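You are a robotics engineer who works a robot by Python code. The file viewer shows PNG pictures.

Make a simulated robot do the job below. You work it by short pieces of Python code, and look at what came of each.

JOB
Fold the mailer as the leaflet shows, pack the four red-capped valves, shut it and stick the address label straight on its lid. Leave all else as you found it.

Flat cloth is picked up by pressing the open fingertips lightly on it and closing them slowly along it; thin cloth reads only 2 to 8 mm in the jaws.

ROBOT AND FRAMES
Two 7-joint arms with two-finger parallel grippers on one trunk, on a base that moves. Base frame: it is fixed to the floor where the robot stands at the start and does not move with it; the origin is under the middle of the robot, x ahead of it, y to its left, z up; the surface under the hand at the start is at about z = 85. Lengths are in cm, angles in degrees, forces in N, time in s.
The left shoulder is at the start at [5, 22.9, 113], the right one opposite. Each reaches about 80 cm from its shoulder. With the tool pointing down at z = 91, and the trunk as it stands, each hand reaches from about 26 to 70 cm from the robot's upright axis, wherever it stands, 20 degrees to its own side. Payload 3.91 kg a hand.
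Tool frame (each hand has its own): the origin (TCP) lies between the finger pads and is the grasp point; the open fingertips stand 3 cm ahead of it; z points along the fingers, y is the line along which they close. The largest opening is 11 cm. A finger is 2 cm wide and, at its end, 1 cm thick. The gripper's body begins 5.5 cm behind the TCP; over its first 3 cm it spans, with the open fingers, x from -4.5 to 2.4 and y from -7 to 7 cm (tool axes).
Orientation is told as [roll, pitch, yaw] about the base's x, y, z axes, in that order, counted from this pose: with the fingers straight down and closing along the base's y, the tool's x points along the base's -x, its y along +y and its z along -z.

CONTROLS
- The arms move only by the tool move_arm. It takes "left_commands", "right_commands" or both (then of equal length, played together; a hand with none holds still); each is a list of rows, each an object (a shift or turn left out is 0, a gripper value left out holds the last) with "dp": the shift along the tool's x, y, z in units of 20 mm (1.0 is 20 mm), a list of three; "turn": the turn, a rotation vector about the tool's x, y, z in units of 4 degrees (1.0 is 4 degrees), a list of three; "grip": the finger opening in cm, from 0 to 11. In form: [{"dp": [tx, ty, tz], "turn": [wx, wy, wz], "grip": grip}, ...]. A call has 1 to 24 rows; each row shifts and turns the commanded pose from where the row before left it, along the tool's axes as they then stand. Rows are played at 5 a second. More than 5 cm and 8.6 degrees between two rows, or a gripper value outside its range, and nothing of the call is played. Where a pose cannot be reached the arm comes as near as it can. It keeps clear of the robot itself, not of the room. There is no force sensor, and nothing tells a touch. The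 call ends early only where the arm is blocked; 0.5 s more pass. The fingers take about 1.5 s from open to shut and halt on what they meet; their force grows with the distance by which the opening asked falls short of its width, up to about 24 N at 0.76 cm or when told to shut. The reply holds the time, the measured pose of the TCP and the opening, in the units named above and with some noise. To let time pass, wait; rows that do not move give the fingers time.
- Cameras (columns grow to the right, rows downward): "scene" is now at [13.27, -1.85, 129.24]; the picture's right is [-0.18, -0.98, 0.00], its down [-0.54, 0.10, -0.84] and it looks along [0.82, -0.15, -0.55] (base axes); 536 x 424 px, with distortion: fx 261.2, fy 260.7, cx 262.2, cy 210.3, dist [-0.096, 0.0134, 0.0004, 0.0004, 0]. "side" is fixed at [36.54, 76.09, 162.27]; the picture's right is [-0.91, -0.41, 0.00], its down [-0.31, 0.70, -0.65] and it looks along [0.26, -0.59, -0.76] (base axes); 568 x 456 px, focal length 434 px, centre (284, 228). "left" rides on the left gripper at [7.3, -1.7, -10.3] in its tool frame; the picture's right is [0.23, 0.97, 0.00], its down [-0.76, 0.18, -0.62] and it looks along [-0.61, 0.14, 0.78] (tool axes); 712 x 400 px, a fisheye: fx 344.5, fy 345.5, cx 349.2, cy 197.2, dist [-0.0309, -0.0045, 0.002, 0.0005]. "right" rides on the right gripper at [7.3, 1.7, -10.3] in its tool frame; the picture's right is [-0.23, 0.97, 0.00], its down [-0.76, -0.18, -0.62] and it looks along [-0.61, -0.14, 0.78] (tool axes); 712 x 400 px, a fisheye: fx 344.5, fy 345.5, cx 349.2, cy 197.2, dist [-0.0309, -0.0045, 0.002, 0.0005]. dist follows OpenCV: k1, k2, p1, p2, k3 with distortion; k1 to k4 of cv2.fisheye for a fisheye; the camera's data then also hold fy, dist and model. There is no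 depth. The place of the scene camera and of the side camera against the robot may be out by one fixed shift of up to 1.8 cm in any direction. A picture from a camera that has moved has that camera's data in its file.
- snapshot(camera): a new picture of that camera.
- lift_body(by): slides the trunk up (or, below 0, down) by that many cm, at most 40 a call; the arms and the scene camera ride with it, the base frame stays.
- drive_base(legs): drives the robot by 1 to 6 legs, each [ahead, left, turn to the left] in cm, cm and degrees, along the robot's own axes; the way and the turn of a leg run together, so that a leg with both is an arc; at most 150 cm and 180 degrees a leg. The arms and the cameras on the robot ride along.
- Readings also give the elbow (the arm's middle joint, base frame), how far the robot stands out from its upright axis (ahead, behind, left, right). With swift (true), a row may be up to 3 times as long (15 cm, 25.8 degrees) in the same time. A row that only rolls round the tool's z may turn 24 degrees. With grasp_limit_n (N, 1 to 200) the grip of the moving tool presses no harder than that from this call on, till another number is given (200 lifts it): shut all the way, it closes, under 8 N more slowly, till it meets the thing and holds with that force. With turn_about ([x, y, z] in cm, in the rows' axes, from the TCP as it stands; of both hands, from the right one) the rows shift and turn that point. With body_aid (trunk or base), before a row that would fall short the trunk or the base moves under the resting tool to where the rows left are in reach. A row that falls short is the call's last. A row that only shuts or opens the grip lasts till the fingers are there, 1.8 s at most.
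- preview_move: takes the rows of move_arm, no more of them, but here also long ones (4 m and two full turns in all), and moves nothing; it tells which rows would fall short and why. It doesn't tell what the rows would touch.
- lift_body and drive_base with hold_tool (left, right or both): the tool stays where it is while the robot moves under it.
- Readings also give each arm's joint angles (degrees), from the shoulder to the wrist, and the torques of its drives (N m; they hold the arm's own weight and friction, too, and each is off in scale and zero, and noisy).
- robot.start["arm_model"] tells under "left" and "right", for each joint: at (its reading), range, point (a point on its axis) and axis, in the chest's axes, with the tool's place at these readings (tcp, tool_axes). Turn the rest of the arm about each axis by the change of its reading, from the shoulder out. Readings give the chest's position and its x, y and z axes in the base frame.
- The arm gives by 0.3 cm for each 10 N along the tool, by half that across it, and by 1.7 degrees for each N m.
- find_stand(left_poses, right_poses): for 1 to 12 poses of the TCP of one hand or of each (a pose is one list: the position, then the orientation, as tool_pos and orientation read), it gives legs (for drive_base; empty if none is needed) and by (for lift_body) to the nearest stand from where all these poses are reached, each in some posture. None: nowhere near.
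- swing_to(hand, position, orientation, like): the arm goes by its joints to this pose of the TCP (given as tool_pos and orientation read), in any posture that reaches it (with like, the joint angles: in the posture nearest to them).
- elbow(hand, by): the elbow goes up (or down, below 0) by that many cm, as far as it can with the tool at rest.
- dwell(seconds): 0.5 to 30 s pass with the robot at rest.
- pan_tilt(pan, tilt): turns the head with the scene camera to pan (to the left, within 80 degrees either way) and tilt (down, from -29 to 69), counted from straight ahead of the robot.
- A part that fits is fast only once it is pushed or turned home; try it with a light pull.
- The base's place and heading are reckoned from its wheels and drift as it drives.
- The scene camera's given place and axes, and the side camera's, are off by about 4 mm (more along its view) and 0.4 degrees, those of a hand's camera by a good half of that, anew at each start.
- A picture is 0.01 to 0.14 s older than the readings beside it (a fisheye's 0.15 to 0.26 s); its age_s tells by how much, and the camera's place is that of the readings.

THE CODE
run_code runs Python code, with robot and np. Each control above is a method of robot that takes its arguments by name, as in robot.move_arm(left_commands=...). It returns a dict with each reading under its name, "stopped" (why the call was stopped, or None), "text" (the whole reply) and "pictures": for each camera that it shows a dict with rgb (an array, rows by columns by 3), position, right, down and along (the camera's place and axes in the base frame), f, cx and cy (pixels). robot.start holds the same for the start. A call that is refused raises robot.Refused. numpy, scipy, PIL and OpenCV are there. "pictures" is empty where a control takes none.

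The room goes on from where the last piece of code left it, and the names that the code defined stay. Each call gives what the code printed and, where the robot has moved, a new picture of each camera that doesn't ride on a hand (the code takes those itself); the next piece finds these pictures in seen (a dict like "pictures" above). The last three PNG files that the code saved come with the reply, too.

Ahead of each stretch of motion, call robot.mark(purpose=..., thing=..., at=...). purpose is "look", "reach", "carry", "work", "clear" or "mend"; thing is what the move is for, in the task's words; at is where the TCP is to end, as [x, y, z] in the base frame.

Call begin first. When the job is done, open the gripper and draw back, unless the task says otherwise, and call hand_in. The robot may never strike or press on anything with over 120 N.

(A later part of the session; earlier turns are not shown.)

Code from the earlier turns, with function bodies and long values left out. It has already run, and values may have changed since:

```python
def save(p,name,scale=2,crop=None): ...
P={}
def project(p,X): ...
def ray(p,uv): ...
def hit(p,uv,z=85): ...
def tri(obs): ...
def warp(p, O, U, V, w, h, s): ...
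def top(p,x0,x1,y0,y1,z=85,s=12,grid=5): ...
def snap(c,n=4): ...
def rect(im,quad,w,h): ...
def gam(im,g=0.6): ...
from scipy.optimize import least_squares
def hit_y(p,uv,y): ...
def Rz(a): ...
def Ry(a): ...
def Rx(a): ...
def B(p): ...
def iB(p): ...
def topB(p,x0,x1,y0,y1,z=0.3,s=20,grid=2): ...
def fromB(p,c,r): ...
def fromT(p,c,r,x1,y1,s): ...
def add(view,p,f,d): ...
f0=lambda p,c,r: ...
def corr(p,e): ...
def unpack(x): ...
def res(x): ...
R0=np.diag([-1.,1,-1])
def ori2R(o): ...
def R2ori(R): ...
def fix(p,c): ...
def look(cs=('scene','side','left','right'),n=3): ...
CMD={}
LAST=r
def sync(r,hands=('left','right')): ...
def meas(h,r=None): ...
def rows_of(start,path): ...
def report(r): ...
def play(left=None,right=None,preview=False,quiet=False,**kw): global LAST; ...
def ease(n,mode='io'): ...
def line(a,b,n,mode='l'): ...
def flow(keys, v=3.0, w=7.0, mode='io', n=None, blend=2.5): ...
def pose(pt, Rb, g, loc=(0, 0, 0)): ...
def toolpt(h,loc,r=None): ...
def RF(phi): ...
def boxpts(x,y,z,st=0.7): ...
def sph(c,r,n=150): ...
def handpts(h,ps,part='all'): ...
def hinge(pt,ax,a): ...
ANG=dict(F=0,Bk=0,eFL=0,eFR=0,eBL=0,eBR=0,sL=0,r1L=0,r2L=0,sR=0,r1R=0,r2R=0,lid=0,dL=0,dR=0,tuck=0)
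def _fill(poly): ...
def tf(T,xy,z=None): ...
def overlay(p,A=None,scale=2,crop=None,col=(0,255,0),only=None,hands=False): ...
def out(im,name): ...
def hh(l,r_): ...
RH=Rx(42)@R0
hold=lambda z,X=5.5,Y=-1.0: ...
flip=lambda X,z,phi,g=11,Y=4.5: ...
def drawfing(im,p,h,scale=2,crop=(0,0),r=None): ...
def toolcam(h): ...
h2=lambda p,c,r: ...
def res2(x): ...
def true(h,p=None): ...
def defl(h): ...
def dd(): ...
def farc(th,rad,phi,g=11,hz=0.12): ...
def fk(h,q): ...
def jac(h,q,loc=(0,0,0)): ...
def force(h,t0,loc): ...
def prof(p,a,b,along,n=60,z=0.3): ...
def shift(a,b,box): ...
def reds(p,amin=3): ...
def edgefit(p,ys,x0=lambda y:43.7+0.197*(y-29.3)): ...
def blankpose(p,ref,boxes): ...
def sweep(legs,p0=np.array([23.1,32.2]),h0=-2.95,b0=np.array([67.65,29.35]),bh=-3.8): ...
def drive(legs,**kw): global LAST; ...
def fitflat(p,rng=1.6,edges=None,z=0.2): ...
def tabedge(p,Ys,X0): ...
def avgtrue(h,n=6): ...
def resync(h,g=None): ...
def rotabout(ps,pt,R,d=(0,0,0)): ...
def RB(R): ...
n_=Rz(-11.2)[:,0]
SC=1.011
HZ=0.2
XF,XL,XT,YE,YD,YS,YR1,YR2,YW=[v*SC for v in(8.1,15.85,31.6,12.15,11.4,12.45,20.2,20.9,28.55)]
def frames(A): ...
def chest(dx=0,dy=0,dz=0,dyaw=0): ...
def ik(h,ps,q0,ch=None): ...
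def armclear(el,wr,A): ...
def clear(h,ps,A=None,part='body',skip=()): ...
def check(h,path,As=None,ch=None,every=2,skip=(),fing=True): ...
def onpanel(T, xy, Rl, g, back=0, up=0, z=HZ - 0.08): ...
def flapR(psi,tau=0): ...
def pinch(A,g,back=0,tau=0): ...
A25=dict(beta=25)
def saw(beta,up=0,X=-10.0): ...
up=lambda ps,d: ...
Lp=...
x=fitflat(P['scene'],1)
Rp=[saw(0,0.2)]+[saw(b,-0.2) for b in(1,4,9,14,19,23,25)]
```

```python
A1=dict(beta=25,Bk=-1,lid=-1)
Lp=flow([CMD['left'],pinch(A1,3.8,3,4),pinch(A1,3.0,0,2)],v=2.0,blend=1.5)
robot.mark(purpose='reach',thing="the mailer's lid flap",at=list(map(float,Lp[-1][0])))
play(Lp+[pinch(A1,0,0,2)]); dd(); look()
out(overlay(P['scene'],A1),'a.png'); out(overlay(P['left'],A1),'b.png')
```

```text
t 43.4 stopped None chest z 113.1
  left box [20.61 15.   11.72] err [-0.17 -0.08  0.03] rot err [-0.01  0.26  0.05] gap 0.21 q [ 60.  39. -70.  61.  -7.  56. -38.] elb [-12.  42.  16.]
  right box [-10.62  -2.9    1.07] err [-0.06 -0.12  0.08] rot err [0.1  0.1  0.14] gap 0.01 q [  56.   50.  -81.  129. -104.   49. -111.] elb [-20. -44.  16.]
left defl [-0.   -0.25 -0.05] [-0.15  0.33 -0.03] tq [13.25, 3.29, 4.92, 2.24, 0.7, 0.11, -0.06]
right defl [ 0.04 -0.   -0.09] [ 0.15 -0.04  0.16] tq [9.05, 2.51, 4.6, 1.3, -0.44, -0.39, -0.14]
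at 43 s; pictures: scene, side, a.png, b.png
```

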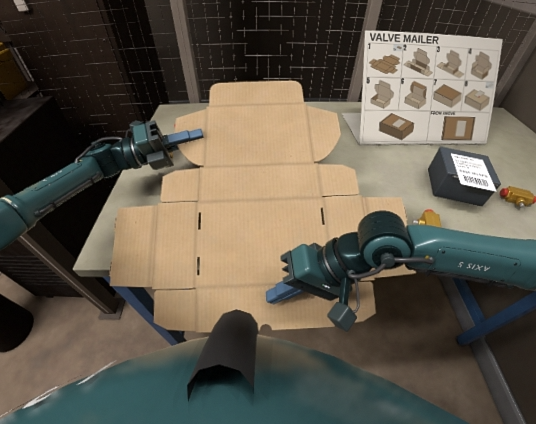

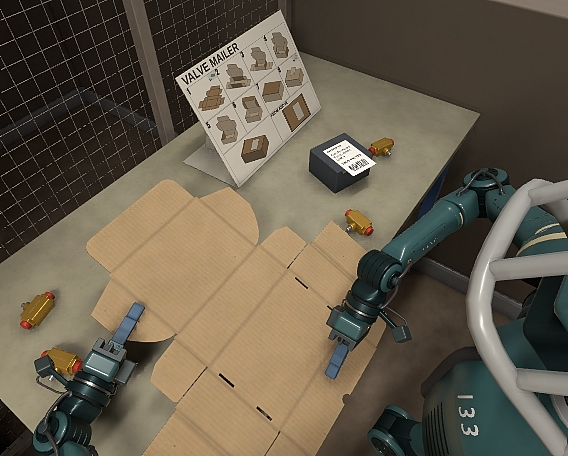

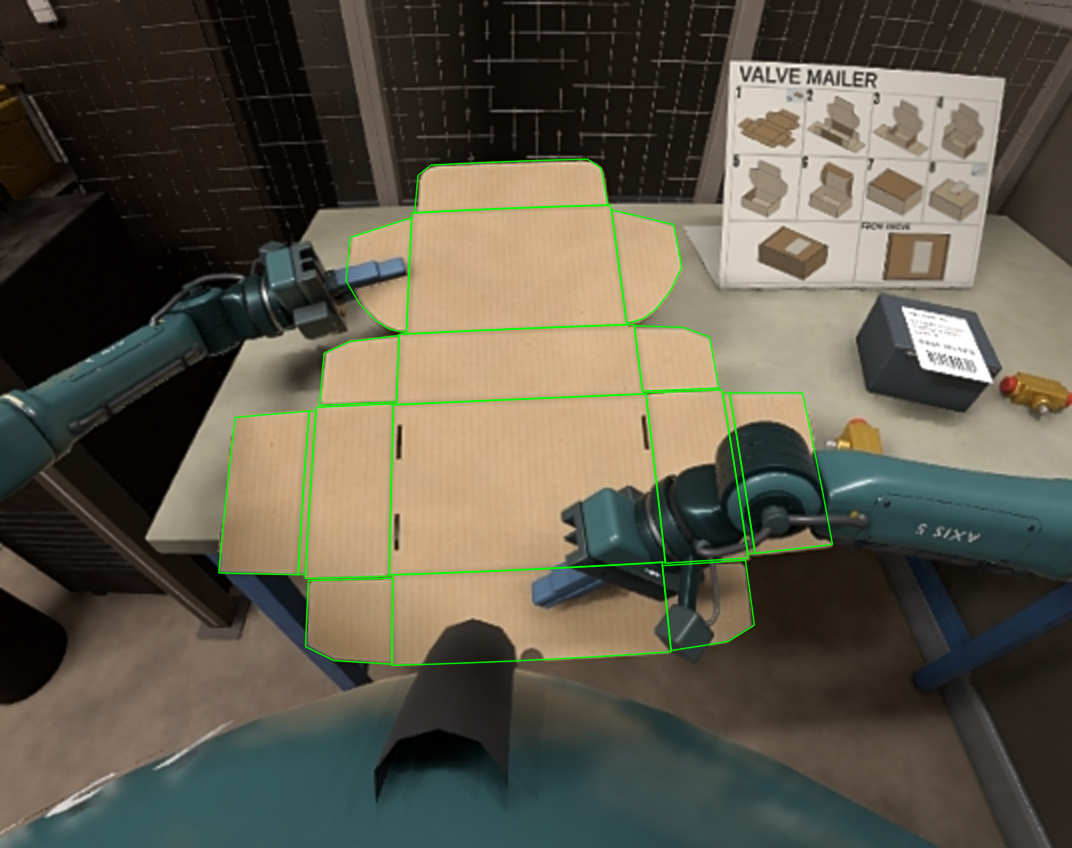

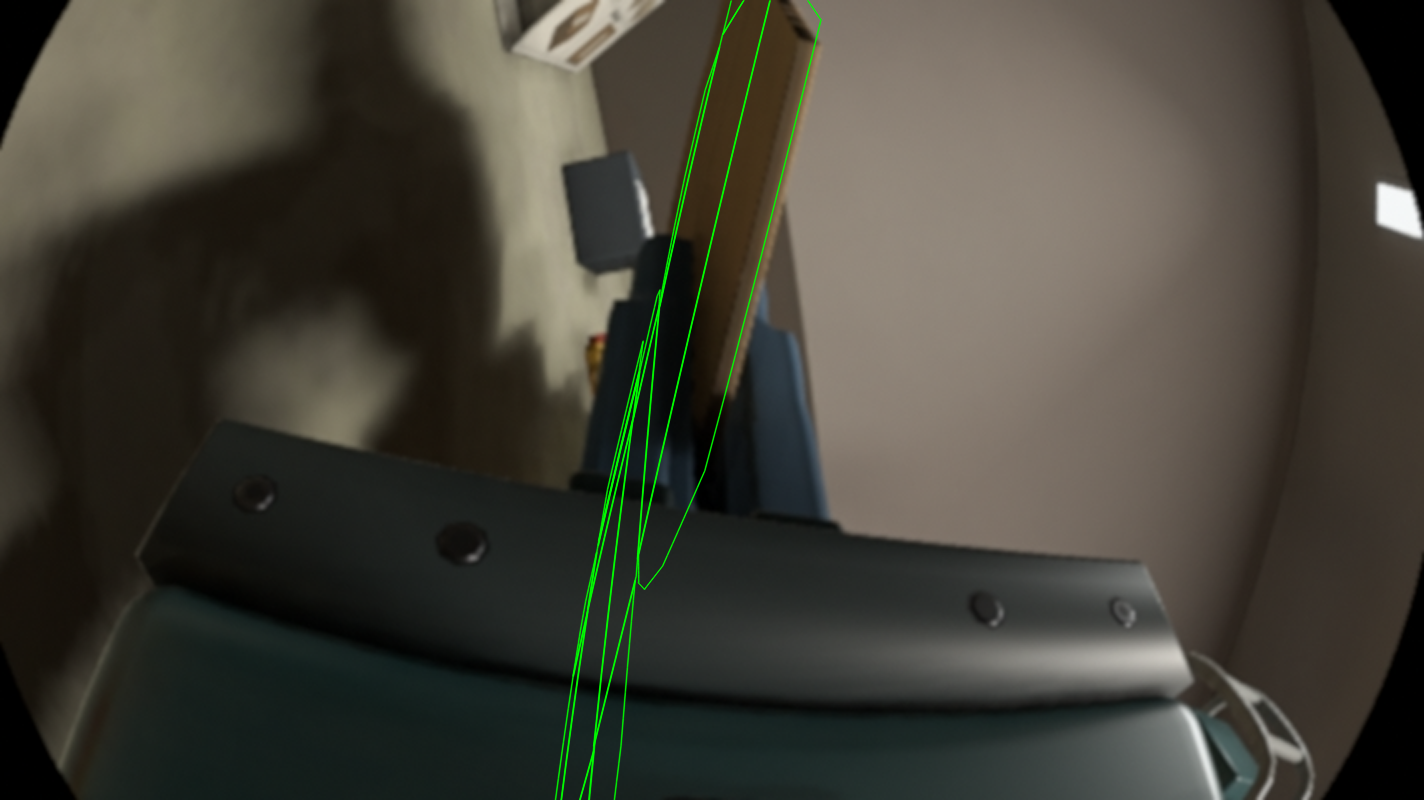

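```python
for ro,pi,X,Y in[(35,-20,-0.5,2),(30,-22,0,2),(25,-25,0.5,2),(20,-28,1,2),(25,-25,0.5,0),(15,-30,1.5,0)]:
    Rh=Ry(pi)@Rx(ro)@R0; H=pose([X,Y,.2],Rh,0,(1,-1,3)); H25=pose(tf(frames(A25)['base'],[[X,Y]])[0]+[0,0,.2],Rh,0,(1,-1,3))
    print(ro,pi,X,clear('right',H,dict(Bk=115,lid=-20)),'|',clear('right',H,dict(Bk=115,lid=-20),'fing',skip=['base']),'|',clear('right',H25,A25),ik('right',H,LAST['right_joint angles'])[0].round(0))
```

```text
35 -20 -0.5 Bk 2.0 tab 3.6 | lid 5.5 tab 0.2 | base 3.7 tab 5.8 [  63.   37.  -81.  119. -122.   55. -107.]
30 -22 0 lid 1.7 tab 4.2 | Bk 5.2 tab 0.2 | base 4.6 tab 6.6 [  65.   34.  -82.  119. -126.   61. -102.]
25 -25 0.5 lid 1.7 tab 4.7 | Bk 5.0 tab 0.2 | base 5.7 tab 7.3 [  67.   31.  -84.  119. -131.   67.  -98.]
20 -28 1 lid 1.9 tab 5.1 | Bk 4.5 tab 0.2 | base 6.3 tab 8.0 [  68.   28.  -85.  119. -136.   72.  -95.]
25 -25 0.5 lid 1.7 tab 4.7 | lid 5.0 tab 0.2 | base 5.7 tab 7.4 [  66.   35.  -83.  121. -130.   65. -100.]
15 -30 1.5 lid 1.9 tab 5.5 | Bk 4.1 tab 0.2 | base 6.9 tab 8.6 [  69.   28.  -87.  120. -138.   77.  -93.]
at 43 s; pictures: none, as the robot has not moved
```

```python
RH2=Ry(-25)@Rx(25)@R0
def hold2(beta,d): return pose(tf(frames(dict(beta=beta))['base'],[[1.0,1.0,HZ+d]])[0],RH2,0,(1,-1,3))
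Rp=flow([CMD['right'],saw(25,2.2),hold2(25,2.2),hold2(25,0.1)],v=2.2,w=6,blend=1.0)
print([clear('right',p,A25,'fing') for p in Rp[::2]],[clear('right',p,A25) for p in Rp[::2]])
robot.mark(purpose='reach',thing="the mailer's base",at=list(map(float,Rp[-1][0])))
play(None,Rp); tqL=np.array(LAST['left_joint torques']); tqR=np.array(LAST['right_joint torques'])
ts=ease(10,'io'); As=[dict(beta=25*(1-t),Bk=-1+56*t,lid=-1-8*t) for t in ts]
Lp=[pinch(A,0,0,2*(1-t)) for A,t in zip(As,ts)]; Rp=[hold2(A['beta'],-min(0.35,3*t)-0.6*t) for A,t in zip(As,ts)]
robot.mark(purpose='work',thing="fold up the mailer's back wall",at=list(map(float,Lp[-1][0])))
play(Lp,Rp); dd(); look()
print(force('left',tqL,(0,0,0)),force('right',tqR,(1,-1,3)))
out(overlay(P['scene'],As[-1]),'a.png'); out(overlay(P['side'],As[-1]),'b.png'); out(overlay(P['right'],As[-1]),'c.png')
```

```text
['F 0.4 tab 4.3', 'F 2.2 tab 3.9', 'base 2.1 tab 2.4', 'base 2.1 tab 3.5', 'base 1.8 tab 4.4', 'base 0.3 tab 3.0'] ['base 1.5 tab 1.7', 'base 3.8 tab 4.3', 'base 5.1 tab 6.5', 'base 6.4 tab 7.8', 'base 7.2 tab 8.9', 'base 5.6 tab 7.5']
t 46.0 stopped None chest z 113.15
  left box [20.64 15.03 11.67] err [-0.15 -0.05 -0.02] rot err [ 0.02  0.17 -0.05] gap 0.21 q [ 60.  39. -70.  61.  -7.  56. -39.] elb [-12.  42.  16.]
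  right box [-0.18  0.51  6.26] err [-0.05 -0.15  0.01] rot err [0.18 0.3  0.02] gap 0.01 q [  71.   33.  -83.  122. -127.   68.  -98.] elb [-12. -37.  20.]
t 48.5 stopped None chest z 113.1
  left box [17.72 15.08 11.81] err [-0.07  0.08  0.01] rot err [ 0.25 -0.64  0.55] gap 0.26 q [ 53.  40. -61.  65.  -8.  60. -63.] elb [-14.  43.  14.]
  right box [0.58 0.59 3.28] err [-0.   -0.05  0.76] rot err [ 0.63 -0.4   0.14] gap 0.01 q [  67.   34.  -85.  120. -131.   64.  -99.] elb [-13. -37.  18.]
left defl [-0.13 -0.02 -0.1 ] [ 0.19 -0.62  0.62] tq [14.45, 2.58, 6.6, 5.16, 1.76, 0.92, 0.51]
right defl [0.14 0.02 0.61] [ 0.72 -0.55  0.31] tq [6.23, 1.53, 0.01, -0.42, 0.3, 0.81, -0.17]
[ 6.92 -0.18 -5.26] [-1.58 -0.4  15.  ]
at 48 s; pictures: scene, side, a.png, b.png, c.png
```

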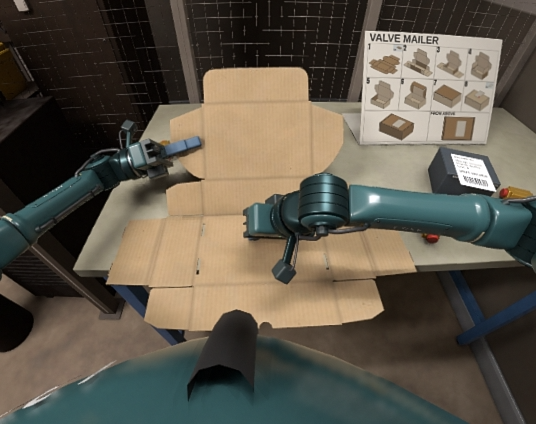

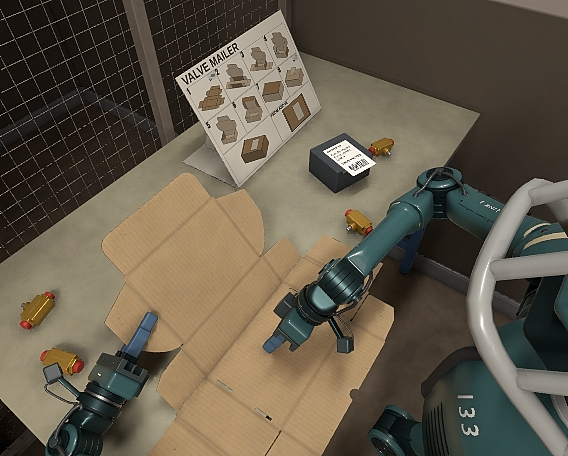

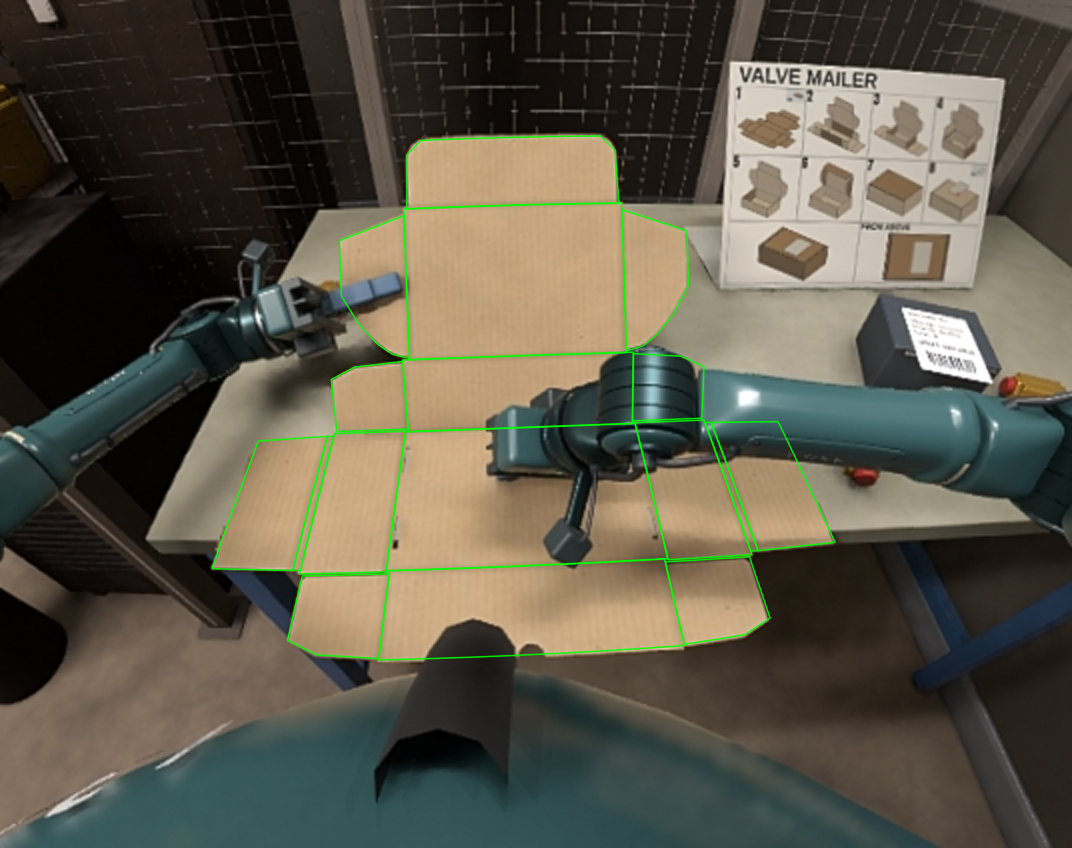

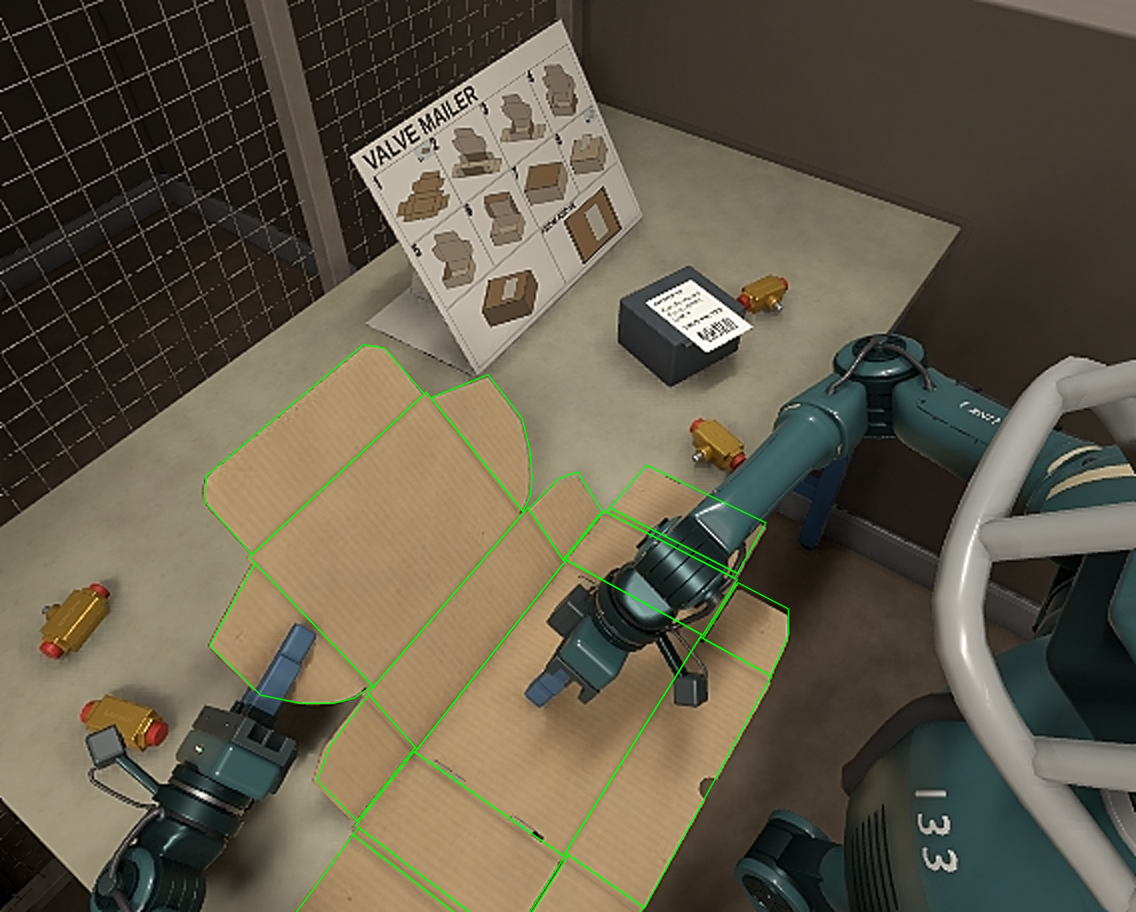

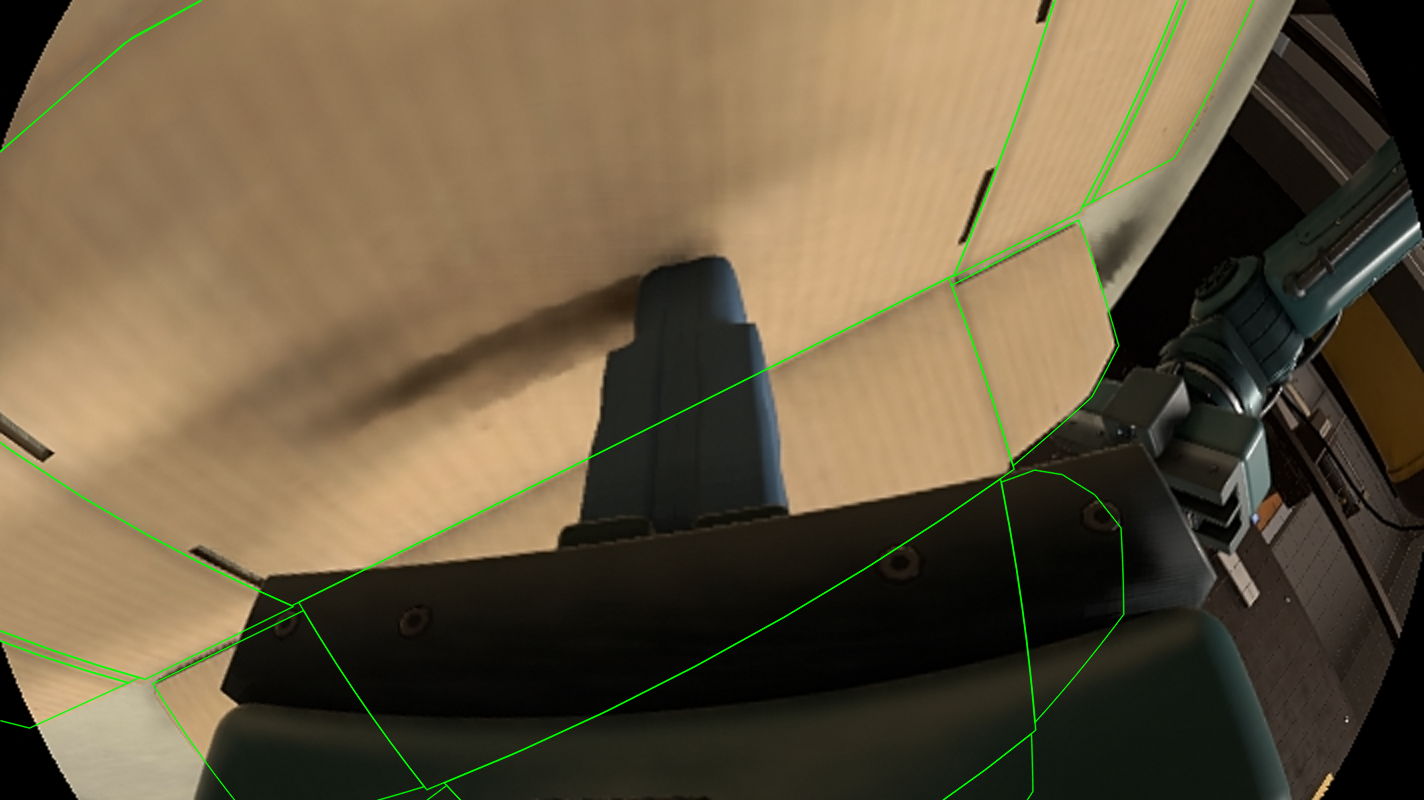

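```python
ts=ease(10,'io'); As=[dict(Bk=55+53*t,lid=-9-7*t) for t in ts]
Lp=[pinch(A,0) for A in As]; Rp=line(CMD['right'],hold2(0,-1.2),3)
robot.mark(purpose='work',thing="fold up the mailer's back wall",at=list(map(float,Lp[-1][0])))
play(Lp,Rp); dd(); look()
print(force('left',tqL,(0,0,0)),force('right',tqR,(1,-1,3)))
out(overlay(P['scene'],As[-1]),'a.png'); out(overlay(P['side'],As[-1]),'b.png'); out(overlay(P['right'],As[-1]),'c.png')
```

```text
t 50.9 stopped None chest z 113.11
  left box [ 5.64 15.07 15.21] err [0.05 0.07 0.28] rot err [-0.2  -1.08  0.04] gap 0.32 q [  37.   51.  -48.   92.  -12.   61. -105.] elb [-21.  48.  12.]
  right box [0.6  0.57 3.25] err [ 0.02 -0.06  0.98] rot err [ 0.72 -0.6   0.08] gap 0.01 q [  67.   34.  -85.  119. -131.   64.  -99.] elb [-13. -37.  18.]
left defl [-0.1   0.01  0.12] [-0.32 -0.99 -0.18] tq [9.7, 4.34, 4.59, 4.27, 0.95, 0.99, 0.45]
right defl [ 0.15 -0.07  0.85] [ 0.76 -0.71  0.21] tq [4.39, 1.26, -1.39, -0.82, 0.45, 0.87, -0.15]
[10.9  -4.77  2.21] [-1.87 -2.16 19.65]
at 51 s; pictures: scene, side, a.png, b.png, c.png
```

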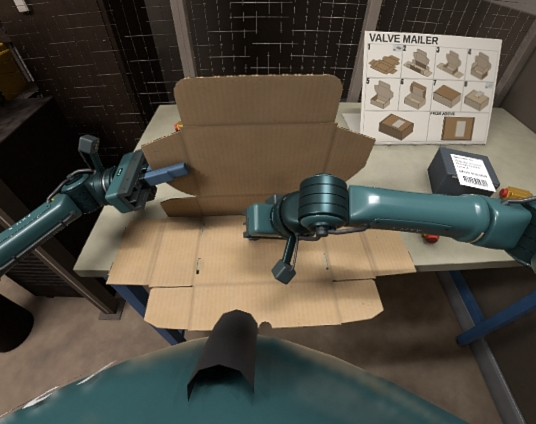

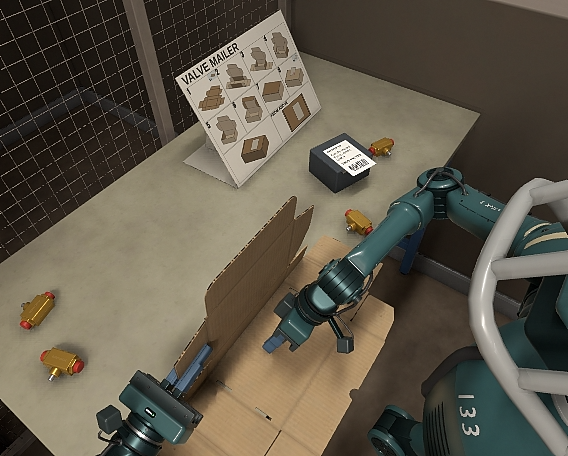

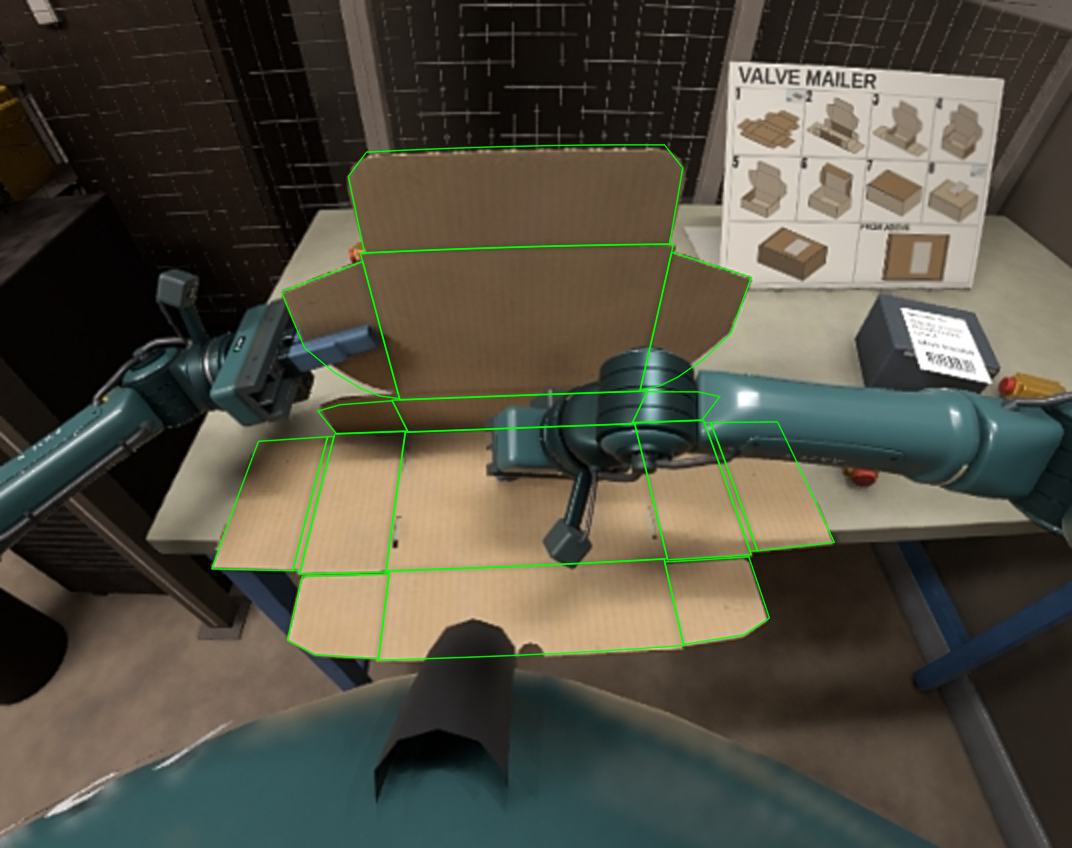

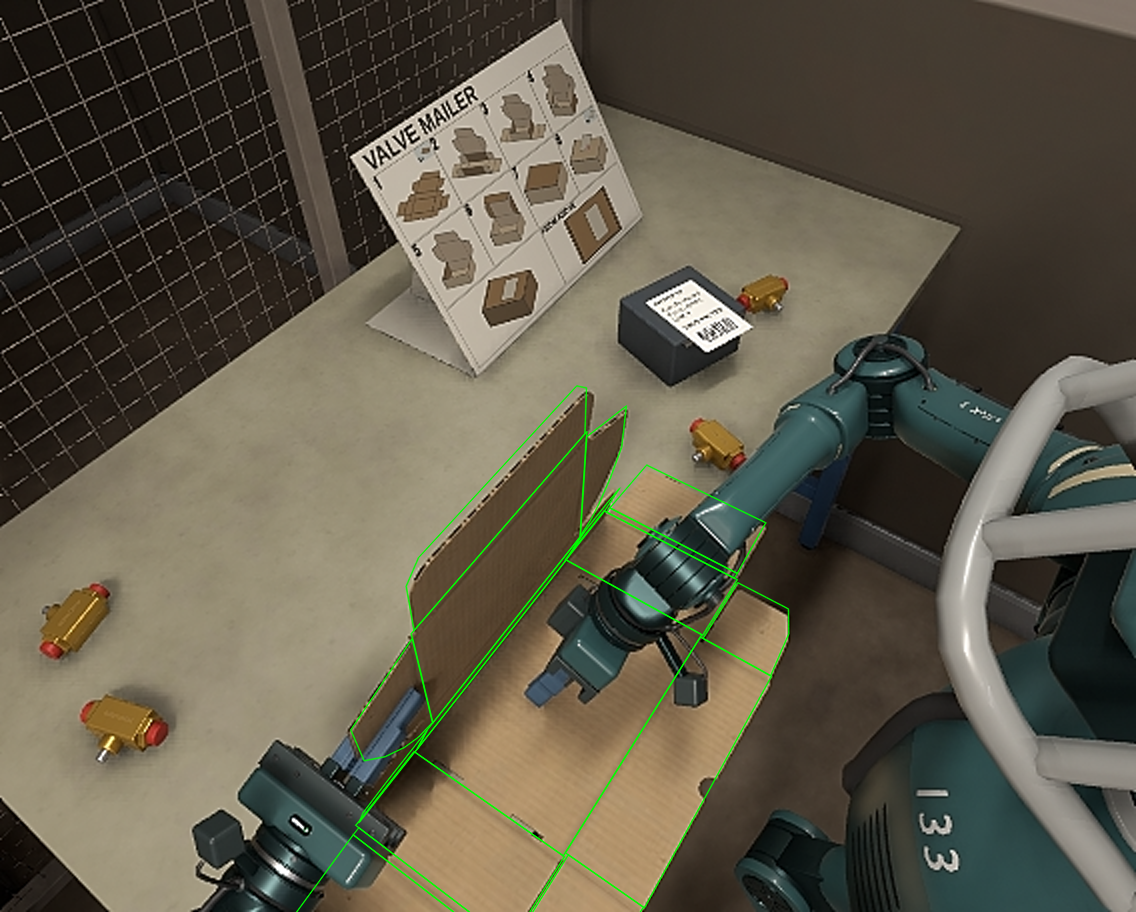

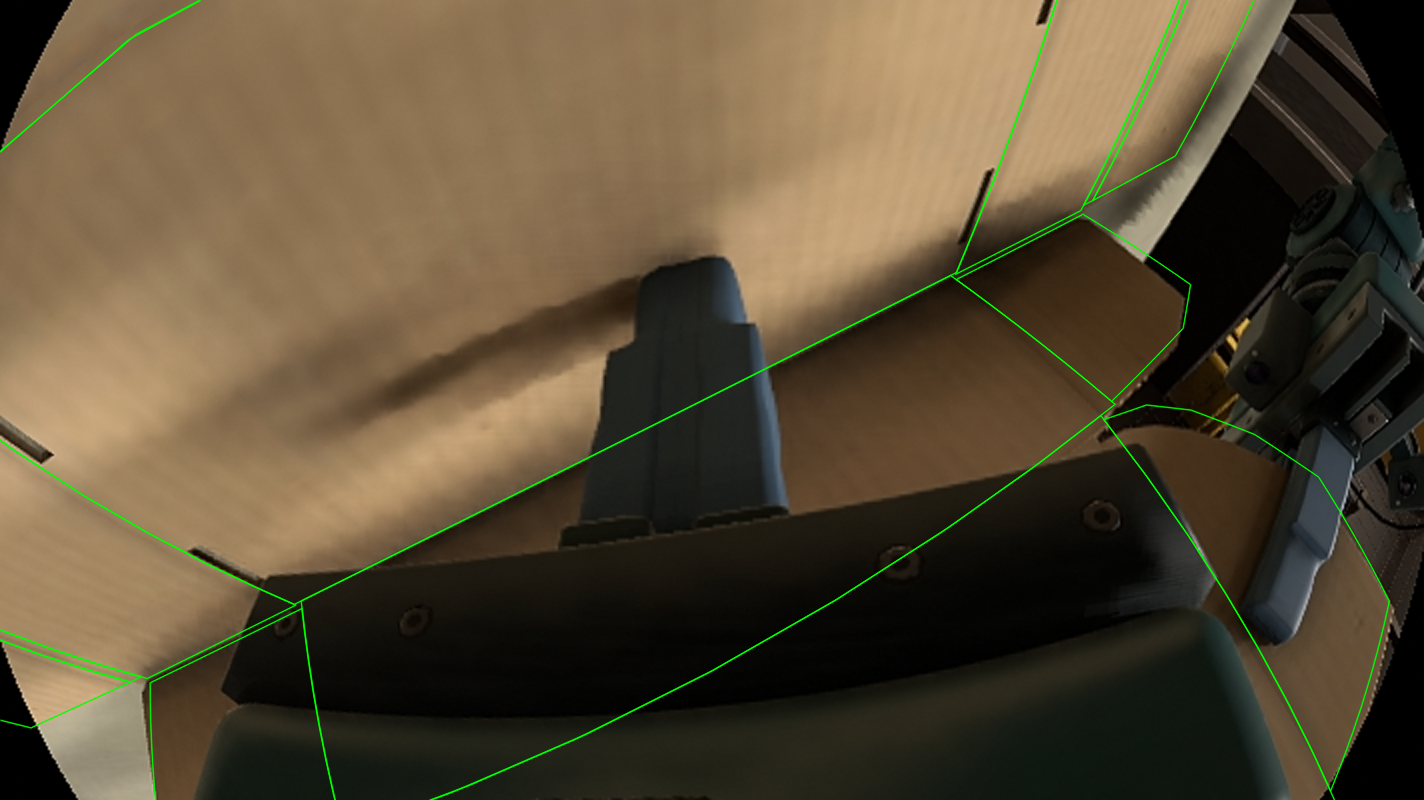

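```python
def fitang(obs,free,A0,PP=None,pose_free=False):
    PP=PP or P
    def f(x):
        A={**A0,**dict(zip(free,x))}; T=frames(A); o=[]
        for c,k,xy,uv in obs:
            Q=tf(T[k],[xy])[0]
            if pose_free: Q=Rz(x[-1])@Q+[x[-3],x[-2],0]
            o+=list(project(PP[c],B(Q))-np.array(uv))
        return np.array(o+[(x[i]-{**ANG,**A0}[k])/60 for i,k in enumerate(free)])
    s_=least_squares(f,[{**ANG,**A0}[k] for k in free]+([0,0,0] if pose_free else []),loss='soft_l1')
    print({k:round(float(v),1) for k,v in zip(free+['dx','dy','dyaw'],s_.x)},'res',s_.fun[:2*len(obs)].round(1)); return {**A0,**dict(zip(free,map(float,s_.x)))},s_.x
u2=lambda a,b:(a/2-.25,b/2-.25)
fitang([('right','lid',(XL,YD),u2(1103,432)),('right','eBL',(14.1*SC,19.9*SC),u2(1186,297)),('side','tuck',(38.8*SC,-9.4*SC),u2(588,392)),('side','tuck',(38.8*SC,9.4*SC),u2(424,563)),('scene','tuck',(38.8*SC,9.4*SC),u2(366,157)),('scene','lid',(XT,-YD),u2(673,247))],['Bk','lid'],As[-1])
tq1=np.array(LAST['left_joint torques'])
Lp=[pinch(dict(Bk=103,lid=-13),0),pinch(dict(Bk=97,lid=-10),1.5),pinch(dict(Bk=91,lid=-7),3.2),pinch(dict(Bk=86,lid=-5),4.5),pinch(dict(Bk=84,lid=-4),5)]
robot.mark(purpose='work',thing="fold up the mailer's back wall",at=list(map(float,Lp[-1][0])))
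play(Lp); dd(); look()
A=dict(Bk=84,lid=-4)
out(overlay(P['scene'],A),'a.png'); out(overlay(P['side'],A),'b.png'); out(overlay(P['left'],A),'c.png')
```

```text
{'Bk': 102.4, 'lid': -6.2} res [-4.7 -0.3 -0.1 -0.6 -0.6 -1.2  2.7  0.2 -1.5 -0.4  0.9 -0.9]
t 53.0 stopped None chest z 113.12
  left box [10.3  15.04 15.25] err [-0.05  0.04  0.11] rot err [ 0.08 -0.18 -0.16] gap 5.04 q [ 44.  47. -53.  82. -10.  61. -92.] elb [-18.  46.  13.]
  right box [0.6  0.58 3.26] err [ 0.02 -0.05  0.99] rot err [ 0.63 -0.6   0.24] gap 0.01 q [  67.   34.  -85.  119. -132.   64.  -99.] elb [-13. -37.  18.]
left defl [-0.04 -0.03  0.01] [-0.07 -0.09 -0.2 ] tq [10.52, 3.78, 5.63, 2.94, 0.82, 0.2, -0.08]
right defl [ 0.15 -0.07  0.85] [ 0.73 -0.77  0.2 ] tq [4.79, 0.98, -1.61, -0.81, 0.62, 0.86, -0.12]
at 53 s; pictures: scene, side, a.png, b.png, c.png
```

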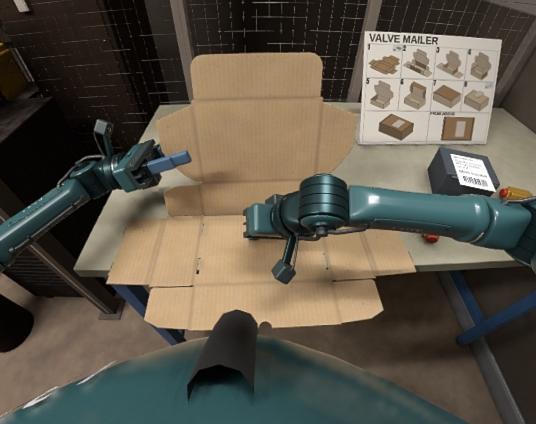

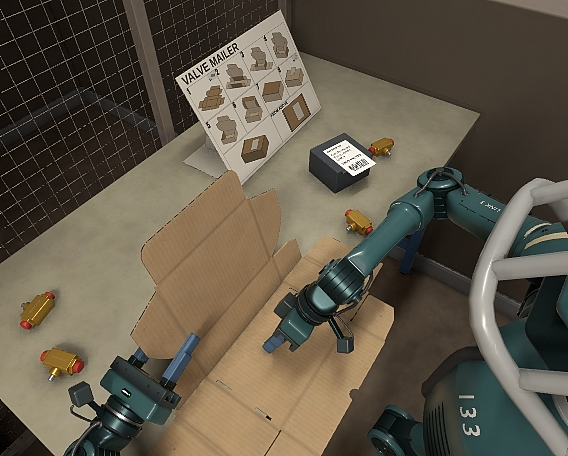

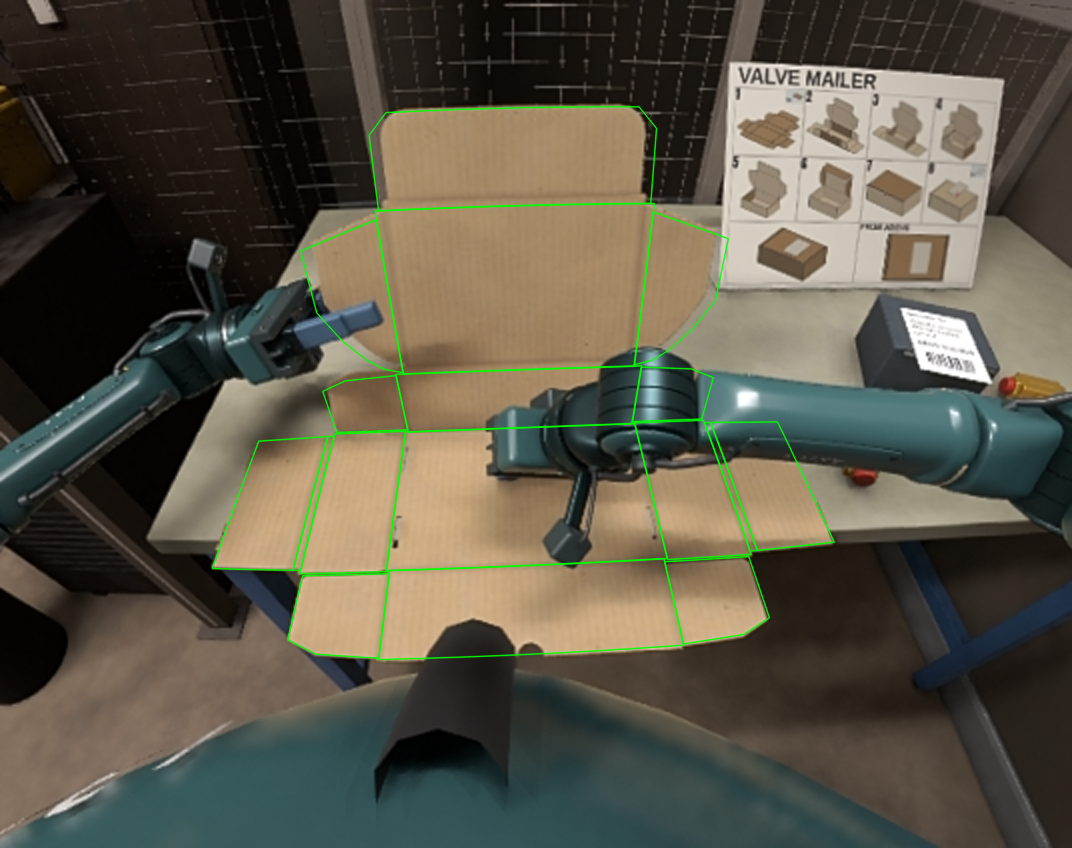

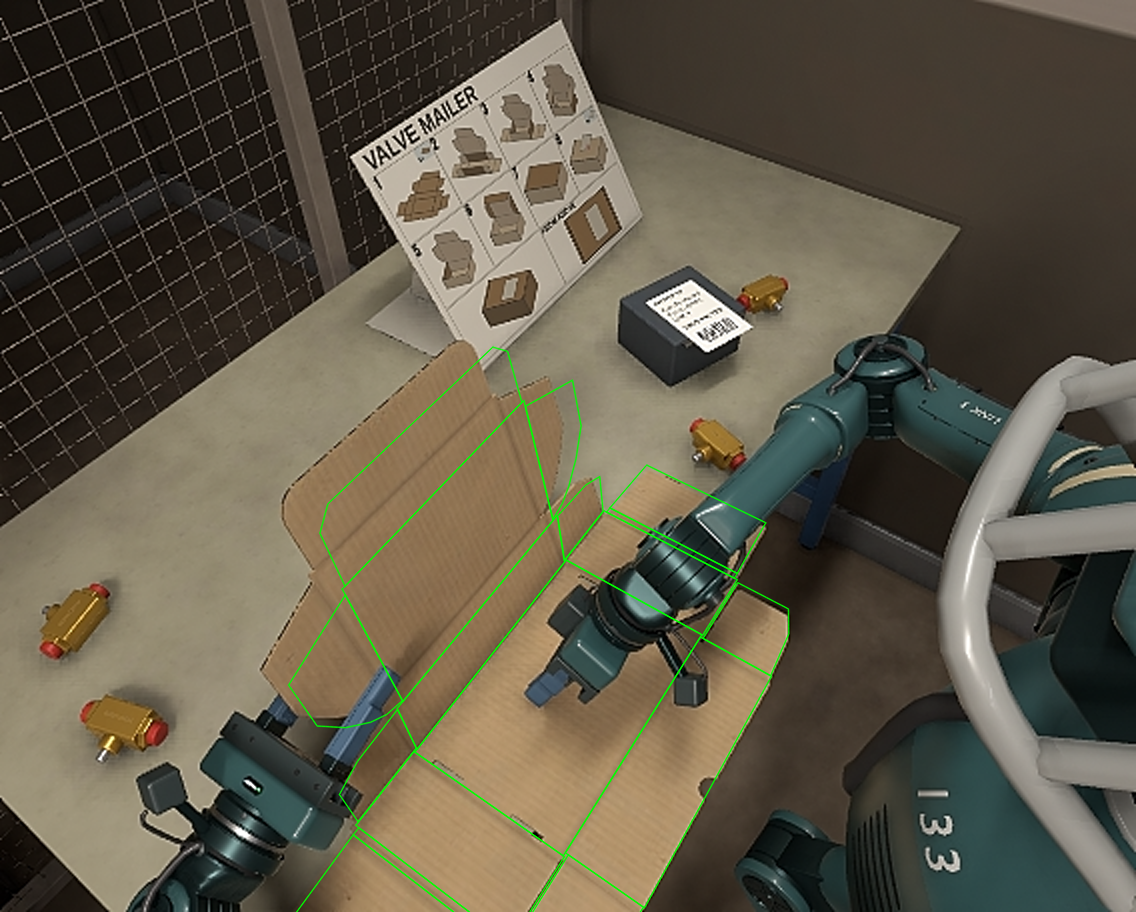

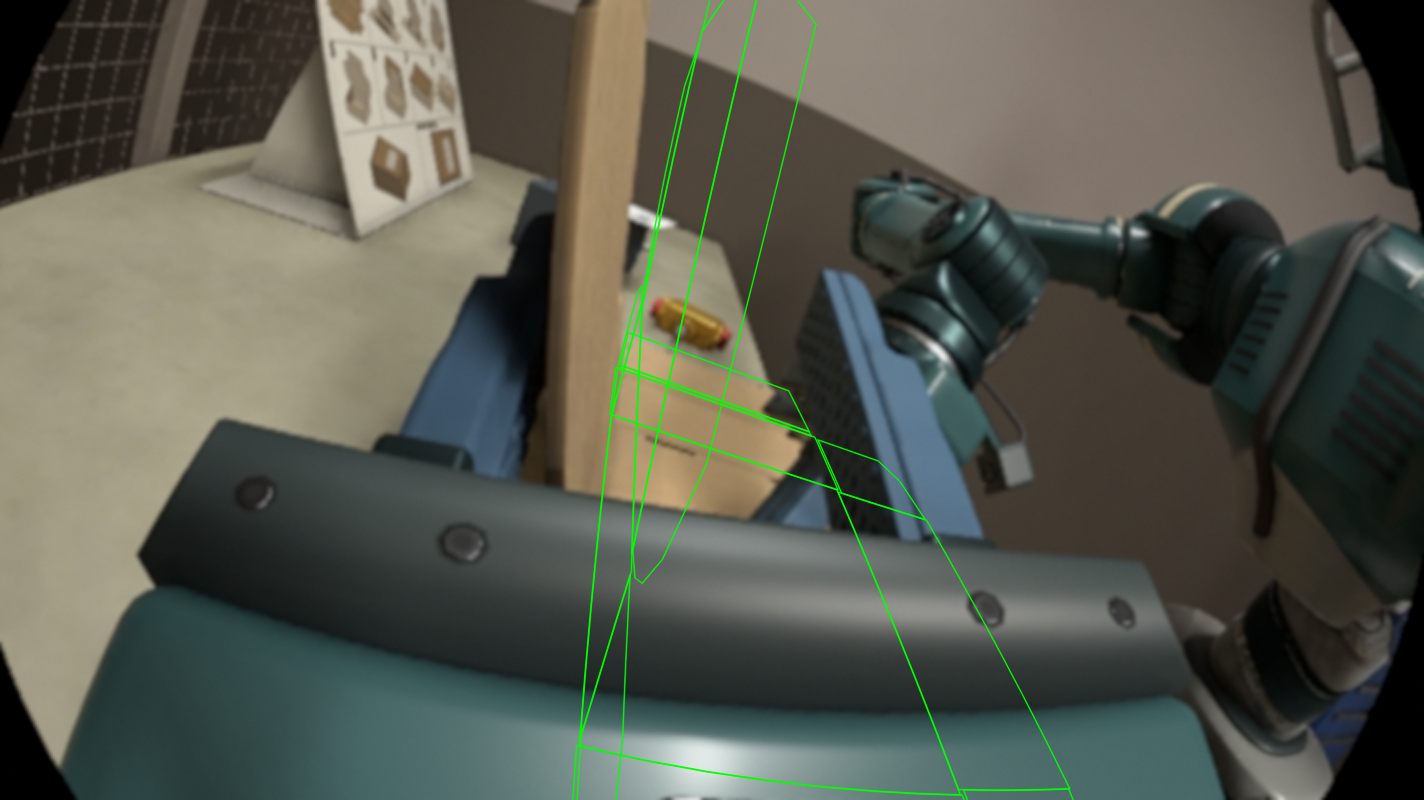

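```python
A,_=fitang([('side','tuck',(38.8*SC,-9.4*SC),u2(456,340)),('side','tuck',(38.8*SC,9.4*SC),u2(289,494)),('side','dL',(28.6*SC,18.3*SC),u2(261,669)),('side','dR',(28.6*SC,-18.3*SC),u2(549,377)),('side','lid',(XL,-YD),u2(546,509)),('scene','lid',(XL,YD),u2(405,367))],['Bk','lid','dL'],A)
Pa=dict(P)
Lp=[pinch(dict(Bk=80,lid=-2),6),pinch(dict(Bk=75,lid=0),7),pinch(dict(Bk=72,lid=0),7.5)]
robot.mark(purpose='work',thing="fold up the mailer's back wall",at=list(map(float,Lp[-1][0])))
play(Lp); look()
out(overlay(P['side'],A),'b.png'); out(overlay(P['left'],A),'c.png')
```

```text
{'Bk': 76.7, 'lid': -4.0, 'dL': -3.1} res [-0.1 -1.4  0.6 -3.4  0.3 -0.5  0.3 -1.7 -0.7  3.7 -0.3  0.6]
t 54.0 stopped None chest z 113.12
  left box [12.97 14.9  14.65] err [ 0.03 -0.1   0.1 ] rot err [-0.   -0.09 -0.54] gap 7.53 q [ 48.  44. -55.  75. -10.  62. -85.] elb [-16.  45.  13.]
  right box [0.6  0.58 3.26] err [ 0.02 -0.05  0.99] rot err [ 0.72 -0.6   0.08] gap 0.01 q [  67.   34.  -85.  119. -132.   64.  -99.] elb [-13. -37.  18.]
at 54 s; pictures: scene, side, b.png, c.png
```

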